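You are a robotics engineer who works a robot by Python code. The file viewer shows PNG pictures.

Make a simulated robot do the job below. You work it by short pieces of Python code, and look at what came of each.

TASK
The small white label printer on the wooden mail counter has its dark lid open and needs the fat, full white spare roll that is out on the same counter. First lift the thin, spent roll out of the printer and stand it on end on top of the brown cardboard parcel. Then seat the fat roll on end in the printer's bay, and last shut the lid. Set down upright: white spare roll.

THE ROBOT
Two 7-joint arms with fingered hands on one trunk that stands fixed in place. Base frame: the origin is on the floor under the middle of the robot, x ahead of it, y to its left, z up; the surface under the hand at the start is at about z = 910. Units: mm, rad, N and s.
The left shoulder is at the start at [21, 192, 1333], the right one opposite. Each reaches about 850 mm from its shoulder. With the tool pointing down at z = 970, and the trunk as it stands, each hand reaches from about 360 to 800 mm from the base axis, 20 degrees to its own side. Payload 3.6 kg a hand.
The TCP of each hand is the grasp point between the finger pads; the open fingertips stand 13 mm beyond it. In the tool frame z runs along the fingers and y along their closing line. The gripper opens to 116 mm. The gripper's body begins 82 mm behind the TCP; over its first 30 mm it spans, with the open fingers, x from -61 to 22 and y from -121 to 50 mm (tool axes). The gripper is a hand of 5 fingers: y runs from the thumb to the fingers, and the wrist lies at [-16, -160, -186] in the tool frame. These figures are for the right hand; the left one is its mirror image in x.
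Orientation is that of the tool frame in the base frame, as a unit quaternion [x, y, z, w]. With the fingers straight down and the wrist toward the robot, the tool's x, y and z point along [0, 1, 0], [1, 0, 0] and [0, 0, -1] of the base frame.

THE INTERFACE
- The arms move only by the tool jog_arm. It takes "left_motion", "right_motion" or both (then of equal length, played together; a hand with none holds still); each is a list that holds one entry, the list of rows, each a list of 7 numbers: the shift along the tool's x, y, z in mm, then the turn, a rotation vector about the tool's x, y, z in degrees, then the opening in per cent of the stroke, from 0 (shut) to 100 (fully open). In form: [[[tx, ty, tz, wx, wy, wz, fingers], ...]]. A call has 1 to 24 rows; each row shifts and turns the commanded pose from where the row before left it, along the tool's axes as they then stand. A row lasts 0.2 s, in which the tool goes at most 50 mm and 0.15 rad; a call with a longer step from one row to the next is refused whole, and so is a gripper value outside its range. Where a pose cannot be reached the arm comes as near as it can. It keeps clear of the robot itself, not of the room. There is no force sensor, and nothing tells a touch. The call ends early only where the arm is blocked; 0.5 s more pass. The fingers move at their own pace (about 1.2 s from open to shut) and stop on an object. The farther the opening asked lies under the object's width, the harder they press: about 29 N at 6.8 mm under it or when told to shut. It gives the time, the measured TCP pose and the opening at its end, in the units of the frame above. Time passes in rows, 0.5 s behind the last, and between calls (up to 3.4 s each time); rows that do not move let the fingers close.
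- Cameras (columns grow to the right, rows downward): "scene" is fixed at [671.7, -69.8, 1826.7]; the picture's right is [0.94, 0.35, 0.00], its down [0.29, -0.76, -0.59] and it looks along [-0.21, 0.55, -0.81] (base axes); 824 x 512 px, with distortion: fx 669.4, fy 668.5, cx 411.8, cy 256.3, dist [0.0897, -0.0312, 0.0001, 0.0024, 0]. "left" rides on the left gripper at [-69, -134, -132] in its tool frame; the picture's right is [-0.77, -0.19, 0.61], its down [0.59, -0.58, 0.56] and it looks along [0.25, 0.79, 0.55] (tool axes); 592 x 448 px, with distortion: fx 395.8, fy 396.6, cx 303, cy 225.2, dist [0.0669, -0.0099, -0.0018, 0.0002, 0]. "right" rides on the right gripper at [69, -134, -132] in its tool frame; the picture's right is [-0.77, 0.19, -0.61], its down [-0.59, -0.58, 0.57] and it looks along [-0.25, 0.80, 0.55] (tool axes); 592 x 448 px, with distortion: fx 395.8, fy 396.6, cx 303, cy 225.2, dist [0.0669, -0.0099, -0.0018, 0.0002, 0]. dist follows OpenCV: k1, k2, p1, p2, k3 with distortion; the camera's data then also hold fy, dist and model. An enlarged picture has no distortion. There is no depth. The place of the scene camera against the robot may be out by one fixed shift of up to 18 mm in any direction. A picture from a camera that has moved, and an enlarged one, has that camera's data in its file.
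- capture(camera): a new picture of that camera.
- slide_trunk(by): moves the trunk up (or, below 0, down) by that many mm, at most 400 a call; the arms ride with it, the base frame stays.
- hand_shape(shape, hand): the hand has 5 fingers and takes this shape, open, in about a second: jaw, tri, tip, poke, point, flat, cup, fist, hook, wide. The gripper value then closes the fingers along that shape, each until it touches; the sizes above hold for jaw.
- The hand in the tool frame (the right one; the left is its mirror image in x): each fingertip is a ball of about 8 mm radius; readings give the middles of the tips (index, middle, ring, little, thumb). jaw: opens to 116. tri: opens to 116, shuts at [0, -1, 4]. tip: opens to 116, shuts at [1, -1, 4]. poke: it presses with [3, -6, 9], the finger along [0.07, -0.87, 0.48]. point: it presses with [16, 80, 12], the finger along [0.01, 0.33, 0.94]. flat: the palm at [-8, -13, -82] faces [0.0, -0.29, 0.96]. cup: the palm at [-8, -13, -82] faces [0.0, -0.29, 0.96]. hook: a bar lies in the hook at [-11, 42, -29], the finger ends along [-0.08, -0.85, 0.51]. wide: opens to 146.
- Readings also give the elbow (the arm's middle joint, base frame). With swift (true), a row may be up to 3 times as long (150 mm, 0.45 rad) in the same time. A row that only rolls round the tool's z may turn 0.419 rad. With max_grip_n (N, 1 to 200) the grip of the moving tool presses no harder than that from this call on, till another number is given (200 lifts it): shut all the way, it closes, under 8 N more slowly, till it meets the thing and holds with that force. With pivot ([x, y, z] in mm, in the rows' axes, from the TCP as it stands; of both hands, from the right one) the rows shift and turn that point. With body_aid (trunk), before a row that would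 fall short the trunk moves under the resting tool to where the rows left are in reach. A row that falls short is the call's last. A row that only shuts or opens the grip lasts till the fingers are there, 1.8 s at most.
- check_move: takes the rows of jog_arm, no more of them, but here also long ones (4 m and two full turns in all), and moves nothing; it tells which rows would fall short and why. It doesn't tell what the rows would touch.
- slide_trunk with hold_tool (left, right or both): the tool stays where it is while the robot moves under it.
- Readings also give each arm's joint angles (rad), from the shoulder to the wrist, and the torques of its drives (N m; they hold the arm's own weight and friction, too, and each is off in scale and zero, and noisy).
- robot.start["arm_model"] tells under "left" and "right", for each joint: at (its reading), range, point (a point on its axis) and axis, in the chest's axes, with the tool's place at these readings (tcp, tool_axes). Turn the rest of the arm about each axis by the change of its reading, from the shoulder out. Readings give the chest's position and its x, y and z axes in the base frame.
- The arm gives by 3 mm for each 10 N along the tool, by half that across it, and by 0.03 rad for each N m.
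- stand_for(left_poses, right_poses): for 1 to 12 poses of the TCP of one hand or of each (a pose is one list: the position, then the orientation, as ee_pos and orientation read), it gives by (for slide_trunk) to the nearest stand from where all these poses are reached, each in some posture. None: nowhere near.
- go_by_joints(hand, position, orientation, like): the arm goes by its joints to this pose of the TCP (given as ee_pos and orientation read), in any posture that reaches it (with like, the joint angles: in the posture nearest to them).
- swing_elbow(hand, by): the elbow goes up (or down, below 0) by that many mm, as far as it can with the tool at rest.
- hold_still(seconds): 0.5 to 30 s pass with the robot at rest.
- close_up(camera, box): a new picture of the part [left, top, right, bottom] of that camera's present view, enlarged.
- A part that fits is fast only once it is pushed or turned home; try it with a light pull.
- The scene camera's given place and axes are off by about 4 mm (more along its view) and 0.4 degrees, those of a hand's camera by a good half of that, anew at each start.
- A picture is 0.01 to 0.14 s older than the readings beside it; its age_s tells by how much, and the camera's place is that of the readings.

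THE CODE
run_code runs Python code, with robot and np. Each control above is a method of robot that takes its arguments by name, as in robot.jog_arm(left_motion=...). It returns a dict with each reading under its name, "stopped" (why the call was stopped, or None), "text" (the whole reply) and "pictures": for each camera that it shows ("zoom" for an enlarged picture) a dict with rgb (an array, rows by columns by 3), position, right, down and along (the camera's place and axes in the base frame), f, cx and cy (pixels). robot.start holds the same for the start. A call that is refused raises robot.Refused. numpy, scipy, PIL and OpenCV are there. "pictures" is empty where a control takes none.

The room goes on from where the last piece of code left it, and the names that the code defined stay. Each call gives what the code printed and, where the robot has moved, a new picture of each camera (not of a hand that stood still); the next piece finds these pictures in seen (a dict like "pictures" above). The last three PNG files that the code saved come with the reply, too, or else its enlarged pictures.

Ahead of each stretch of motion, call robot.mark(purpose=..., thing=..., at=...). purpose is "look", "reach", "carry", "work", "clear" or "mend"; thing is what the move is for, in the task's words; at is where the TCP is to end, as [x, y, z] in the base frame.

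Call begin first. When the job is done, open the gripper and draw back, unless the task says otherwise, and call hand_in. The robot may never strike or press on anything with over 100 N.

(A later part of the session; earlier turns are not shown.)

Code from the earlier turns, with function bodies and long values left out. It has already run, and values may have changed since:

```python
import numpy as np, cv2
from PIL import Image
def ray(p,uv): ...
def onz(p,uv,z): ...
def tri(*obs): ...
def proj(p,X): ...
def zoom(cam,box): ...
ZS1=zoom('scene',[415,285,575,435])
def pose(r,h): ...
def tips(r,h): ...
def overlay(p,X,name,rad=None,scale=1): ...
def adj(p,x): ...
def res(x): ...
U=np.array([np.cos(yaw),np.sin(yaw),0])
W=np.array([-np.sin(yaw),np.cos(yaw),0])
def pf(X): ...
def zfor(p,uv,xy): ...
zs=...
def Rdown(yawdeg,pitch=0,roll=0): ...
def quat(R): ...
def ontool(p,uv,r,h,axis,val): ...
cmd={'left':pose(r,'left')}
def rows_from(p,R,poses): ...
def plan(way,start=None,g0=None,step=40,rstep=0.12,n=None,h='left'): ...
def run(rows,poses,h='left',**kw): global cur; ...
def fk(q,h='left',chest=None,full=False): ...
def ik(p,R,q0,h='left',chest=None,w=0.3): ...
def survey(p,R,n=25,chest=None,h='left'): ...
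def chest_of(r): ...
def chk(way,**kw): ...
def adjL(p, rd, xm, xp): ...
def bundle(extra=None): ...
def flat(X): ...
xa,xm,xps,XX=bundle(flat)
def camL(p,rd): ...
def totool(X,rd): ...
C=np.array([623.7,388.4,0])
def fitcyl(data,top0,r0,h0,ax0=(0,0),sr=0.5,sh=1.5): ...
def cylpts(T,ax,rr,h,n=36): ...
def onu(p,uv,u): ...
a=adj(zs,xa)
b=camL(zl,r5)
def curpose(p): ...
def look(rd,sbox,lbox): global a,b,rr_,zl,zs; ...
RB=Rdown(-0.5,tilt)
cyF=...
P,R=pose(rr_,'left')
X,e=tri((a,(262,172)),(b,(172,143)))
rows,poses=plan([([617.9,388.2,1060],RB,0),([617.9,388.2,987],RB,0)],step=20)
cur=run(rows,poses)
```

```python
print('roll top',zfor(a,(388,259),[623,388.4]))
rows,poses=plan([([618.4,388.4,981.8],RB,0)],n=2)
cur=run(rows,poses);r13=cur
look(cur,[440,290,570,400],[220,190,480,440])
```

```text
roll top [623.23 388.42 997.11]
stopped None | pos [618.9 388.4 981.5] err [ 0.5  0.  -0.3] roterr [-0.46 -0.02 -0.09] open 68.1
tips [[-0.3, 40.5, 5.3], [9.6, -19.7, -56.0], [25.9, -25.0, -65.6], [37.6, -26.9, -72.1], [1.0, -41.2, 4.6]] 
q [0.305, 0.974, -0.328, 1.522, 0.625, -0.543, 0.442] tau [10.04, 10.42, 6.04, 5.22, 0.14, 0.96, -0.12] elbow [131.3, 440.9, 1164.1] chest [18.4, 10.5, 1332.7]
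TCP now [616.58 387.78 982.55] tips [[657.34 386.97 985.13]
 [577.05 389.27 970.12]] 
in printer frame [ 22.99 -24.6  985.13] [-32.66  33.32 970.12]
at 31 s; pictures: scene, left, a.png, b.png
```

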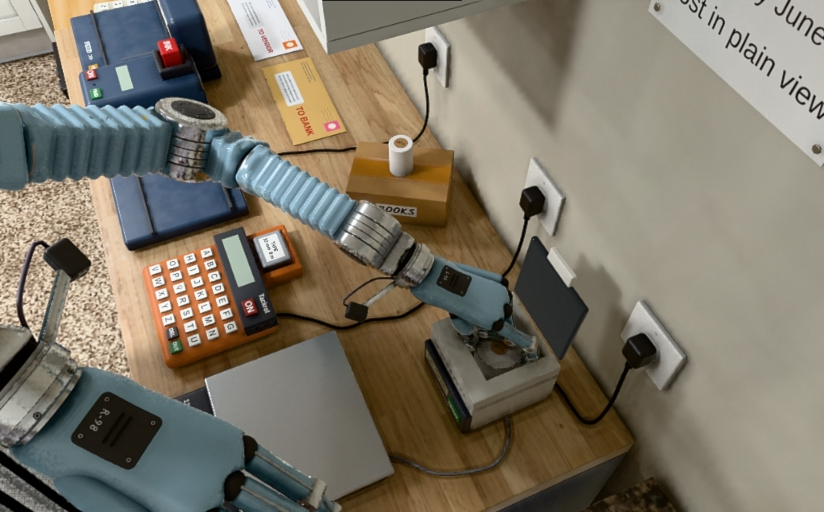

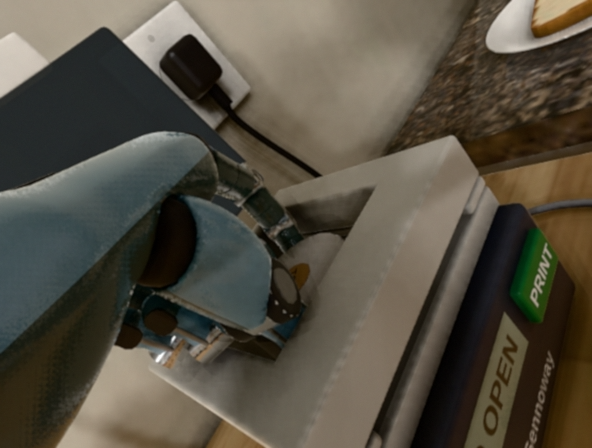

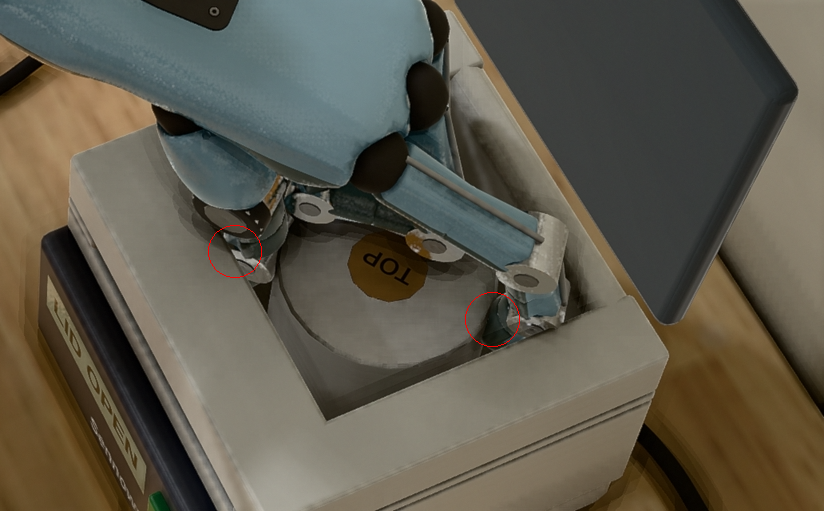

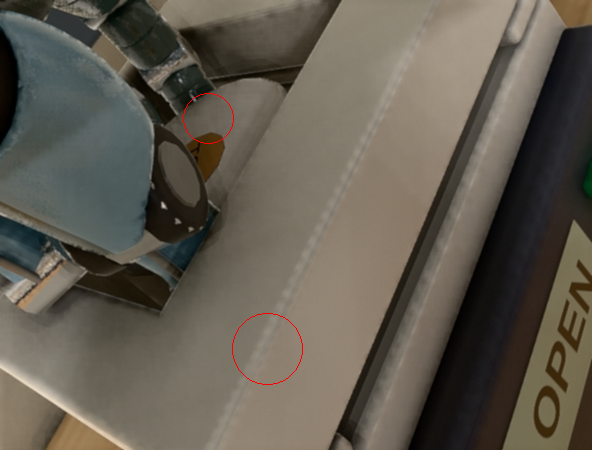

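```python
print('roll top',zfor(a,(388,263),[623,388.4]))
robot.mark(purpose='clear',thing='fat white spare roll',at=[615,388,1075])
p0=cmd['left'][0]
ps=[(p0+[1,0,0.5],RB,62),(p0+[1,0,0.5],RB,62),(p0+[1.5,0,5],RB,62),(p0+[2.5,0,14],RB,62),(p0+[3,0,28],RB,62),(p0+[3,0,48],RB,62),(p0+[0,0,72],RB,62),(p0+[-4,0,90],RB,62)]
cur=run(rows_from(p0,RB,ps),ps);r14=cur
look(cur,[440,270,590,400],[220,190,480,440])
ZLid=zoom('scene',[515,228,600,320])
```

```text
roll top [623.47 388.45 994.76]
stopped None | pos [ 613.8  389.8 1072.4] err [-0.6  1.4  0.6] roterr [-0.45 -0.03 -0.01] open 71.9
tips [[0.7, 44.0, 3.2], [10.0, -21.0, -41.7], [24.3, -25.9, -50.8], [36.9, -28.8, -60.0], [-0.6, -45.0, 4.5]] 
q [0.34, 1.129, -0.265, 1.695, 0.742, -0.709, 0.496] tau [11.24, 13.13, 8.2, 4.45, -0.15, 1.12, -0.17] elbow [129.8, 464.9, 1209.7] chest [18.9, 10.7, 1332.6]
TCP now [ 613.65  389.68 1071.42] tips [[ 657.45  389.85 1076.69]
 [ 570.34  389.6  1058.39]] 
in printer frame [  25.09  -22.63 1076.69] [ -37.22   38.26 1058.39]
at 34 s; pictures: scene, left, a.png, b.png
```

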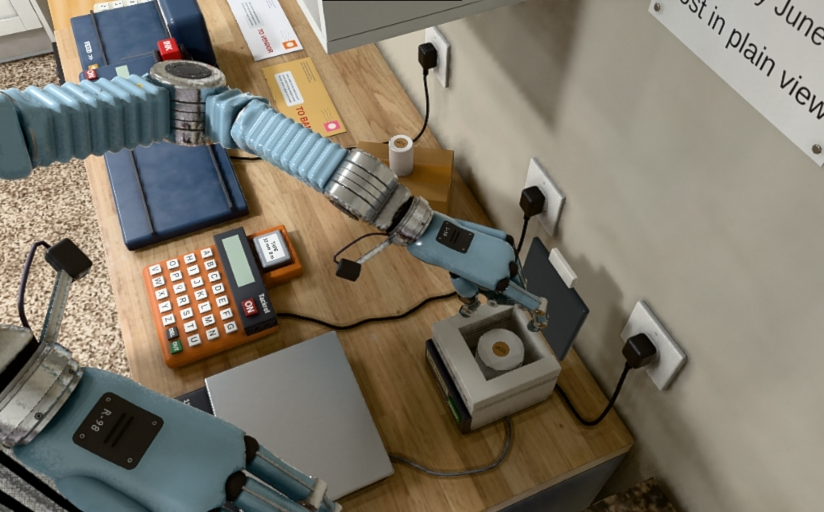

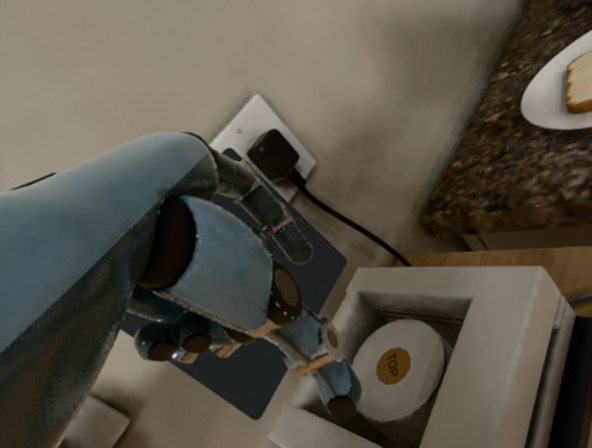

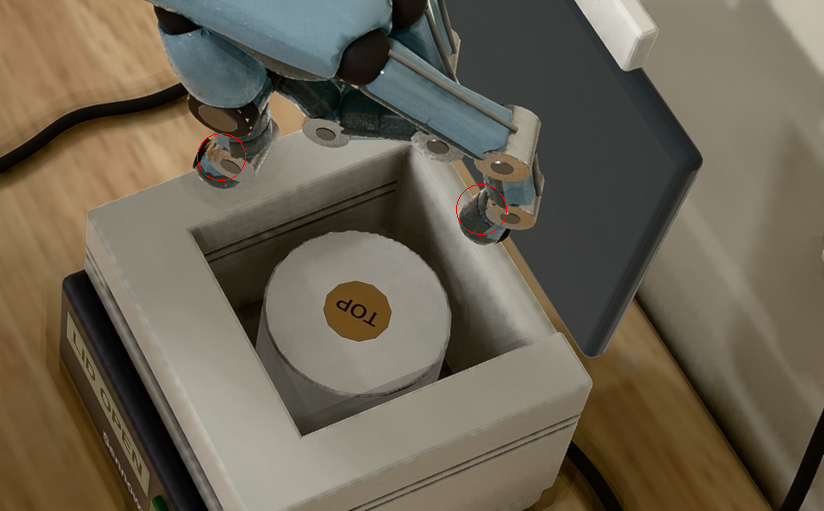

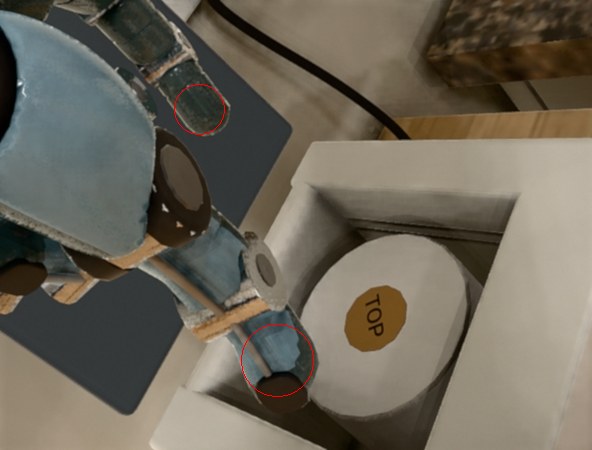

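```python
X,e=tri((a,(357,311)),(b,(376,318)));print('roll top',pf(X),e)
X,e=tri((a,(303,436)),(b,(521,193)));print('inFR',pf(X),e)
X,e=tri((a,(561,332)),(b,(291,181)));print('inBR',pf(X),e)
print('inFL',pf(onz(a,(190,230),1008)))
X,e=tri((a,(590,356)),(b,(292,127)));print('lid botR',pf(X),e)
Image.fromarray(ZLid['rgb']).save('a.png')
ZLid2=zoom('scene',[535,240,590,295]);Image.fromarray(ZLid2['rgb']).save('b.png')
```

```text
roll top [  0.53  -2.72 993.18] [0.6434016960004458, 0.6434016960003593]
inFR [ -43.62  -43.97 1007.92] [0.15680144258631304, 0.156801442586459]
inBR [  55.61  -44.22 1008.01] [0.5196073595647663, 0.5196073595648011]
inFL [ -44.1   42.2 1008. ]
lid botR [  54.23  -61.19 1021.57] [0.5448066437967202, 0.5448066437966159]
at 34 s; pictures: a.png, b.png
```

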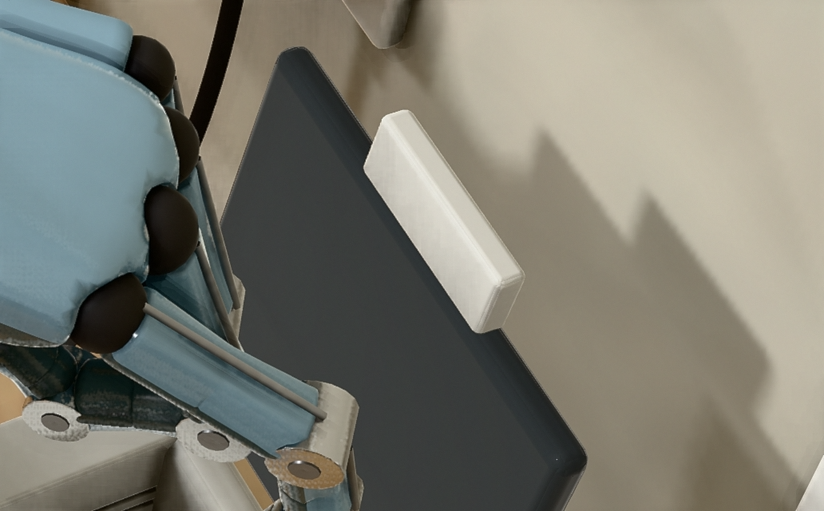

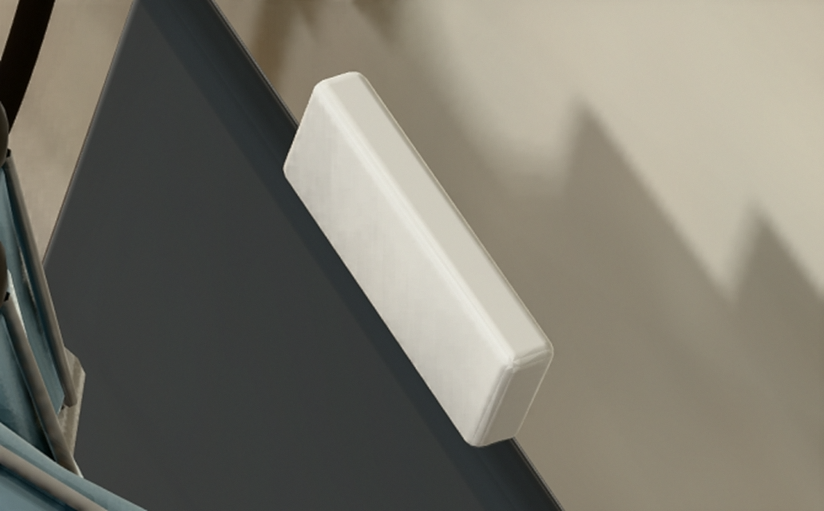

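```python
def onw(p,uv,w):
    o,d=ray(p,uv);return o+d*(w-(o-C)@W)/(d@W)
c2=adj(ZLid2,xa);c1=adj(ZLid,xa)
for hw in(23,25):
    print(hw,[pf(onw(c2,uv,-0.7-hw)) for uv in[(512,362),(555,348),(472,449),(516,438)]],[pf(onw(c2,uv,-0.7+hw)) for uv in[(314,83),(358,69),(282,172)]])
print([pf(onw(c1,uv,-62)) for uv in[(556,470),(589,458)]],[pf(onw(c1,uv,61)) for uv in[(277,53),(305,44)]])
c3=adj(zs,xa);print([pf(onw(c3,uv,-62)) for uv in[(585,358),(604,352)]])
```

```text
23 [array([  67.1 ,  -23.7 , 1153.85]), array([  73.66,  -23.7 , 1153.2 ]), array([  65.32,  -23.7 , 1134.64]), array([  72.36,  -23.7 , 1133.01])] [array([  63.87,   22.3 , 1158.89]), array([  70.65,   22.3 , 1158.36]), array([  62.64,   22.3 , 1139.6 ])]
25 [array([  65.  ,  -25.7 , 1157.78]), array([  71.52,  -25.7 , 1157.14]), array([  63.23,  -25.7 , 1138.69]), array([  70.23,  -25.7 , 1137.07])] [array([  65.71,   24.3 , 1155.45]), array([  72.52,   24.3 , 1154.92]), array([  64.47,   24.3 , 1136.06])]
[array([  60.97,  -62.  , 1138.43]), array([  69.3 ,  -62.  , 1137.88])] [array([  63.09,   61.  , 1136.24]), array([  70.57,   61.  , 1135.8 ])]
[array([  51.33,  -62.  , 1022.72]), array([  59.01,  -62.  , 1021.13])]
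at 34 s; pictures: none, as the robot has not moved
```

```python
def bp(u,w,z): return C+u*U+w*W+[0,0,z]
def tcp_for(X,R,g): return X-R@np.array([0,8+0.58*g,4.5])
uh,zh=54.3,1012.5
def arc(phi,rho,n,w=-0.7):
    f=np.radians(phi);return bp(uh-rho*np.cos(f)+n*np.sin(f),w,zh+rho*np.sin(f)+n*np.cos(f))
RL=Rdown(25,-10)
R1=Rdown(12,-10.3)
way=[(tcp_for(bp(28,-12,1135),R1,78),R1,78),(tcp_for(bp(48,-3,1176),RL,92),RL,92),(tcp_for(bp(80,-1,1177),RL,92),RL,92),(tcp_for(arc(95.3,134,20),RL,92),RL,92)]
rows,poses=chk(way,step=26)
for p,R,g in poses: print(pf(p+R@np.array([0,8+0.58*g,4.5])),'wrist',pf(p+R@np.array([16,-160,-186])))
phis=np.linspace(95.3,0,12)
ap=[(tcp_for(arc(f,np.interp(f,[0,40,95],[125,133,134]),12),RL,92),RL,92) for f in phis]
print(robot.check_move(left_motion=[rows+rows_from(poses[-1][0],RL,ap)])['text'])
```

```text
9 every row is in reach
[  23.91  -21.86 1085.61] wrist [-138.39  151.55 1235.05]
[  23.84  -17.02 1105.01] wrist [-152.01  146.44 1254.39]
[  26.37  -12.82 1127.76] wrist [-165.56  136.73 1277.08]
[  33.01   -9.79 1151.18] wrist [-176.02  121.21 1300.43]
[  43.08   -5.28 1172.64] wrist [-182.17  103.52 1321.83]
[  60.67   -2.13 1176.65] wrist [-170.67   96.76 1325.81]
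[  81.67   -0.92 1175.87] wrist [-149.67   97.97 1325.04]
[  85.95   -0.73 1157.73] wrist [-145.38   98.17 1306.9 ]
[  86.59   -0.7  1144.08] wrist [-144.74   98.19 1293.25]
every row is in reach
left fingertips at the last pose, as now bent (base frame): [[558.0, 331.0, 1022.0], [488.0, 310.0, 1055.0], [476.0, 321.0, 1063.0], [467.0, 330.0, 1072.0], [479.0, 295.0, 1005.0]]
at 34 s; pictures: scene
```

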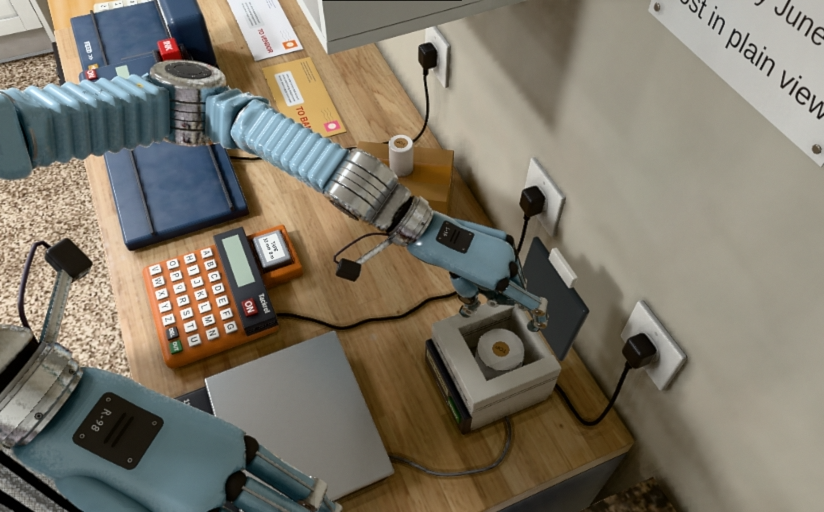

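```python
robot.mark(purpose='reach',thing='printer lid',at=poses[-1][0].tolist())
cur=run(rows,poses);r15=cur
look(cur,[450,190,620,340],[200,160,440,400])
```

```text
stopped None | pos [ 629.2  424.1 1138.3] err [-1.28  1.37  0.44] roterr [-0.12 -0.1   0.23] open 106.2
tips [[0.5, 61.6, 4.8], [10.0, -21.0, -41.7], [24.3, -25.9, -50.8], [36.9, -28.8, -60.0], [0.5, -61.6, 3.5]] 
q [0.538, 1.045, -0.253, 1.735, 0.396, -1.218, 0.89] tau [13.9, 11.48, 7.28, 4.64, -0.81, 0.68, -0.22] elbow [176.3, 444.9, 1214.6] chest [18.5, 9.8, 1334.2]
TCP now [ 630.01  422.48 1137.23] tips [[ 685.71  448.54 1143.28]
 [ 575.22  397.94 1123.01]] 
in printer frame [  86.38   -0.57 1143.28] [ -27.9    40.78 1123.01]
at 36 s; pictures: scene, left, a.png, b.png
```

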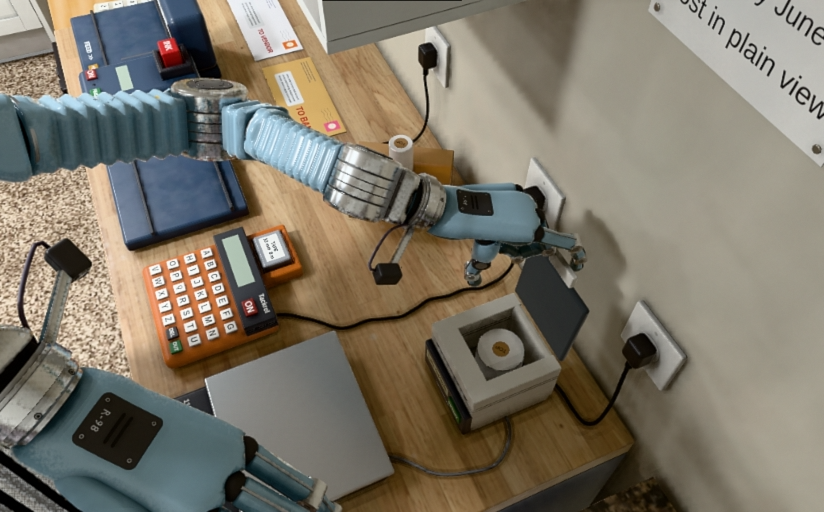

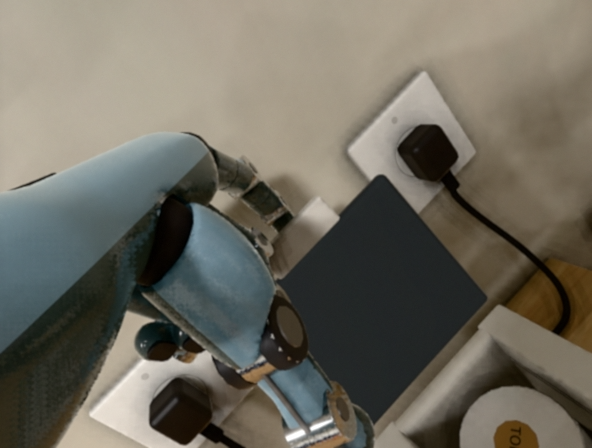

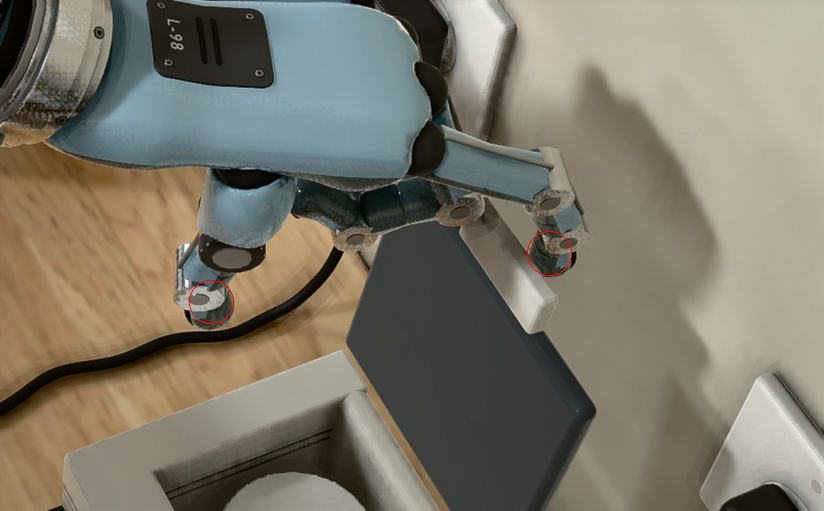

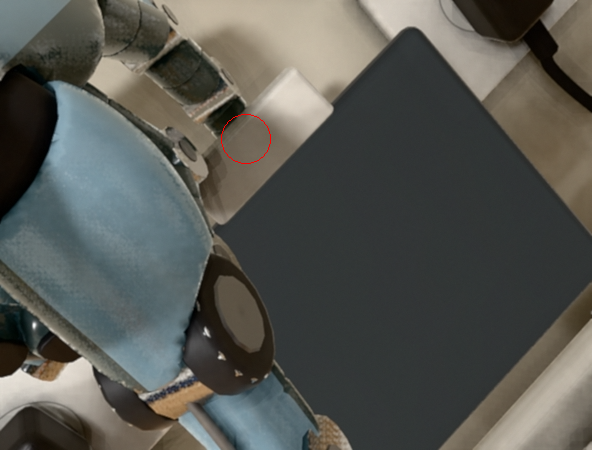

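```python
phis=[96,93,88,81,73,64,55,46,37,28,20,13,7.5,4,2]
ap=[(tcp_for(arc(f,np.interp(f,[0,40,95],[126,133,134]),12),RL,92),RL,92) for f in phis]
robot.mark(purpose='work',thing='printer lid',at=ap[-1][0].tolist())
cur=run(rows_from(cmd['left'][0],RL,ap),ap);r16=cur
look(cur,[400,270,590,440],[200,130,440,370])
```

```text
stopped None | pos [ 516.6  312.  1023. ] err [-1.08  0.12  0.32] roterr [-0.34 -0.23  0.13] open 105.5
tips [[-0.6, 61.9, 3.6], [10.0, -21.0, -41.7], [24.3, -25.9, -50.8], [36.9, -28.8, -60.0], [0.5, -61.6, 3.5]] 
q [0.218, 0.897, -0.433, 2.157, -0.038, -1.395, 1.21] tau [9.14, 7.61, 5.63, 5.24, -1.02, 0.46, -0.19] elbow [107.5, 422.2, 1134.9] chest [18.2, 11.3, 1334.0]
TCP now [ 516.27  311.92 1022.04] tips [[ 572.46  337.08 1029.49]
 [ 461.55  287.3  1007.65]] 
in printer frame [ -72.52   -0.69 1029.49] [-186.51   41.54 1007.65]
at 40 s; pictures: scene, left, a.png, b.png
```

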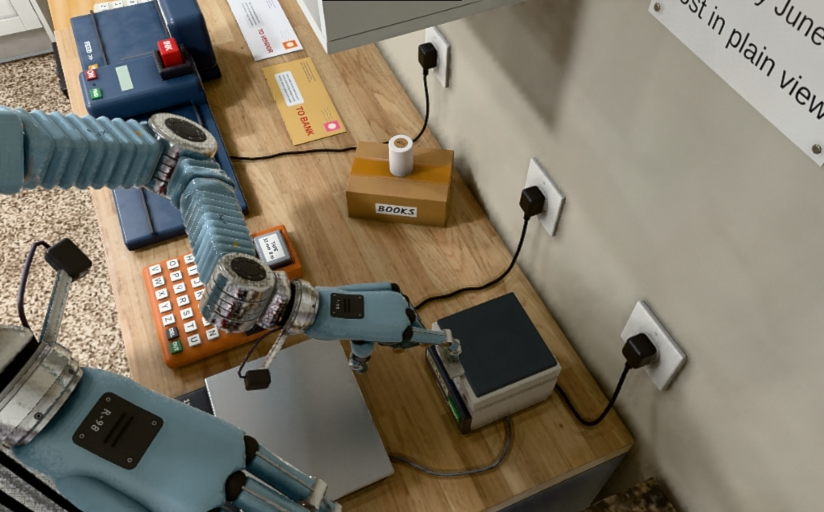

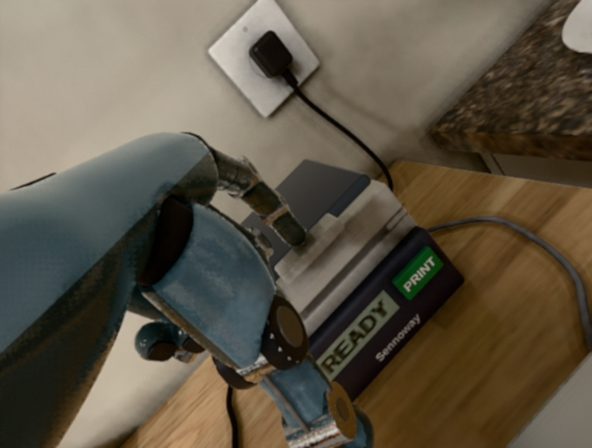

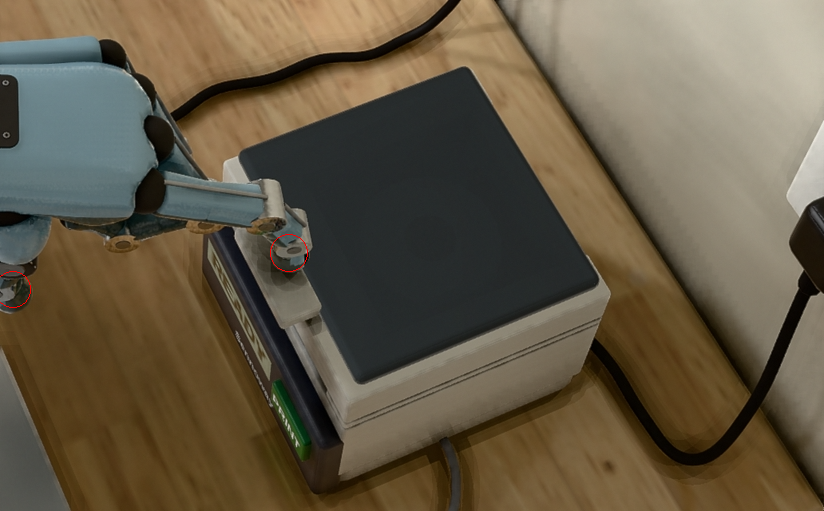

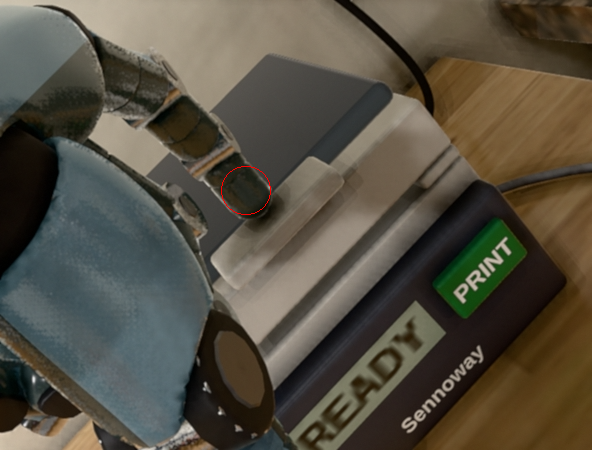

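```python
for n,p,q in[('FR',(360,378),(386,85)),('BR',(597,280),(270,55)),('tabR',(286,326),(342,180))]:
    X,e=tri((a,p),(b,q));print(n,pf(X),e)
z5=zoom('scene',[455,355,565,425]);z6=zoom('left',[300,150,420,240])
```

```text
FR [ -67.13  -61.04 1017.35] [0.043753931778105826, 0.04375393177813992]
BR [  49.08  -60.75 1017.75] [0.37458087179092253, 0.37458087179119826]
tabR [ -84.45  -24.76 1013.02] [0.07838643314289807, 0.07838643314292325]
at 40 s; pictures: 123_zoom.png, 124_zoom.png
```

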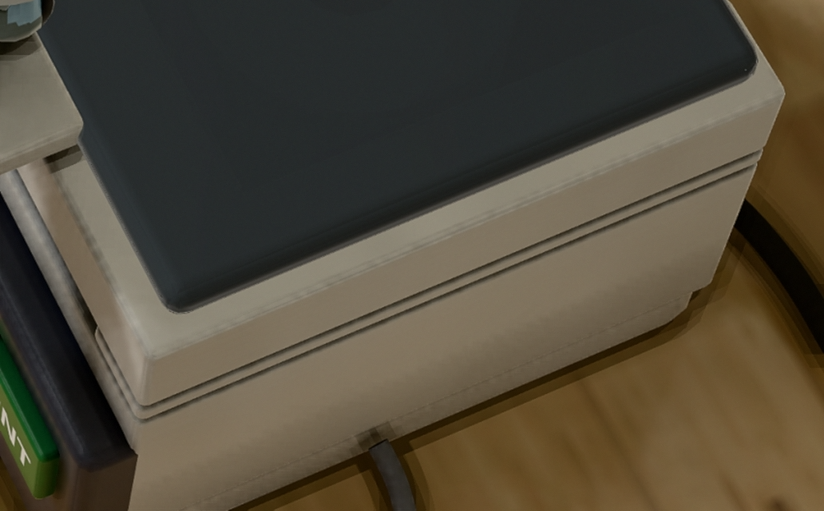

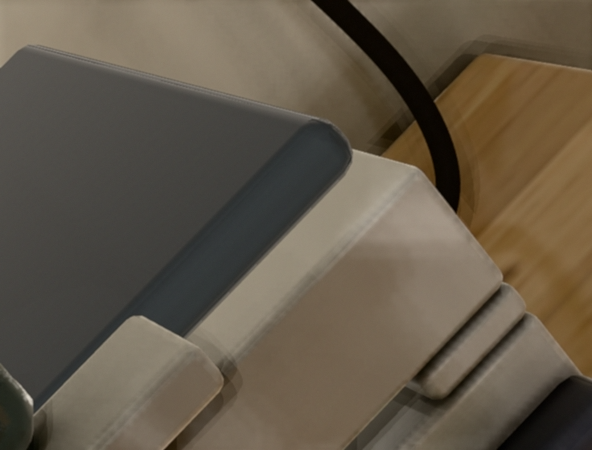

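```python
p0=cmd['left'][0]
end=p0+[-60,-10,135]
rows,poses=chk([(p0+[-8,-3,40],RL,95),(end,Rdown(12,-8),100)],step=36)
robot.mark(purpose='clear',thing='printer lid',at=end.tolist())
cur=run(rows,poses)
z7=zoom('scene',[400,270,590,440]);z8=zoom('scene',[330,120,470,240]);z9=zoom('left',[300,180,520,400])
```

```text
7 every row is in reach
stopped None | pos [ 458.3  303.1 1156.7] err [ 0.62  1.22 -0.98] roterr [-0.37 -0.31  0.02] open 114.6
tips [[-0.2, 64.9, 3.9], [10.0, -21.0, -41.7], [24.3, -25.9, -50.8], [36.9, -28.8, -60.0], [-0.1, -66.6, 3.8]] 
q [0.162, 1.196, -0.03, 2.505, 0.529, -1.478, 1.065] tau [8.03, 9.52, 5.92, 2.22, -1.01, 0.49, -0.17] elbow [88.1, 481.5, 1223.4] chest [17.8, 11.8, 1334.3]
at 42 s; pictures: scene, left, 127_zoom.png, 128_zoom.png, 129_zoom.png
```

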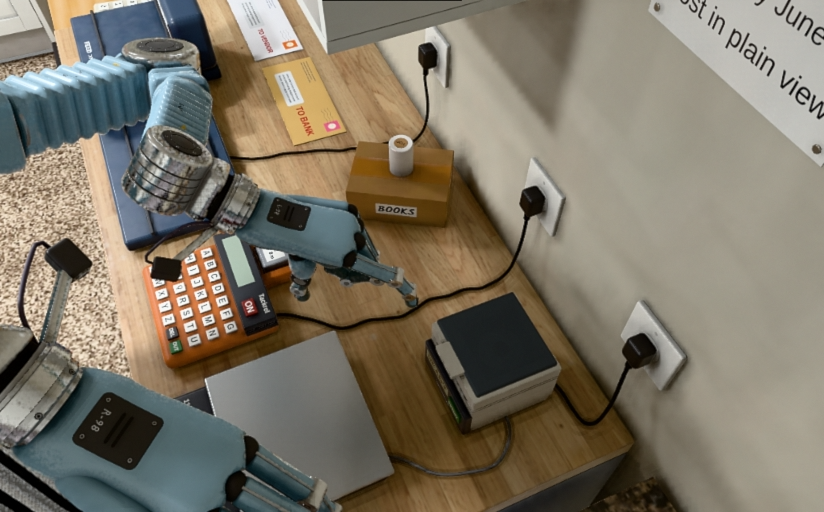

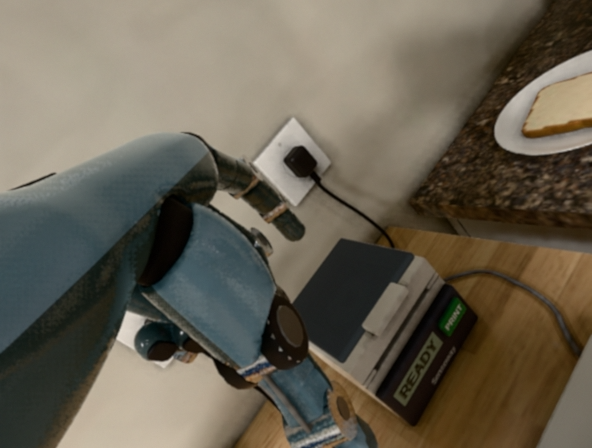

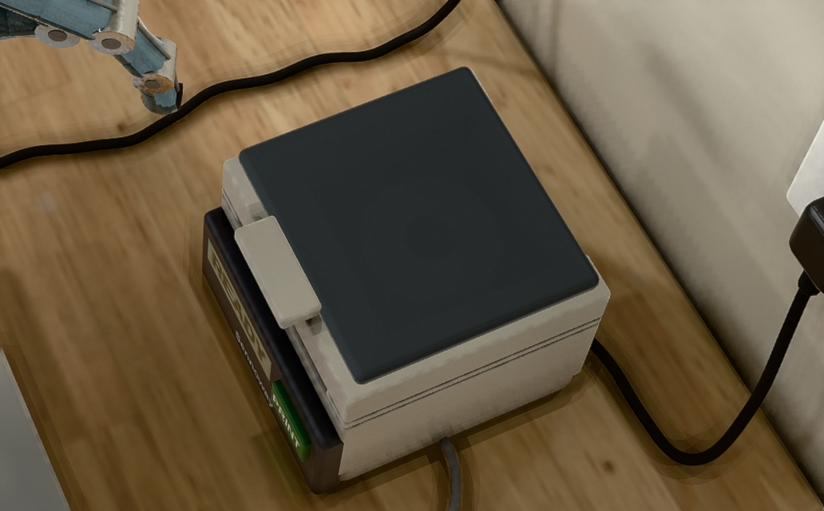

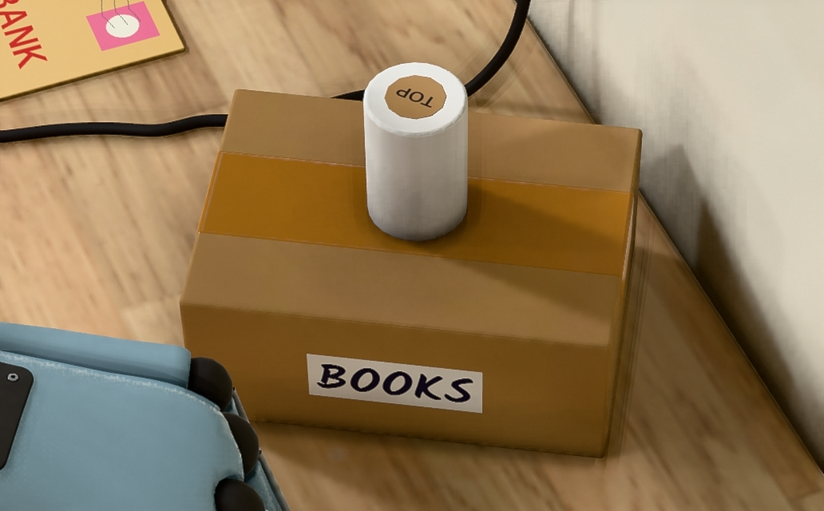

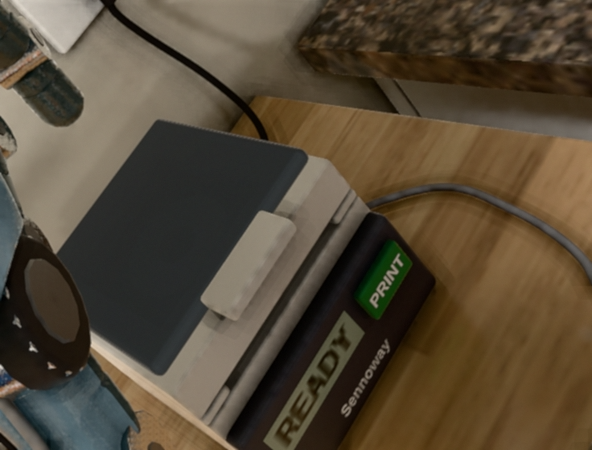

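Request:
hand_in()

```text
Handed in.
```

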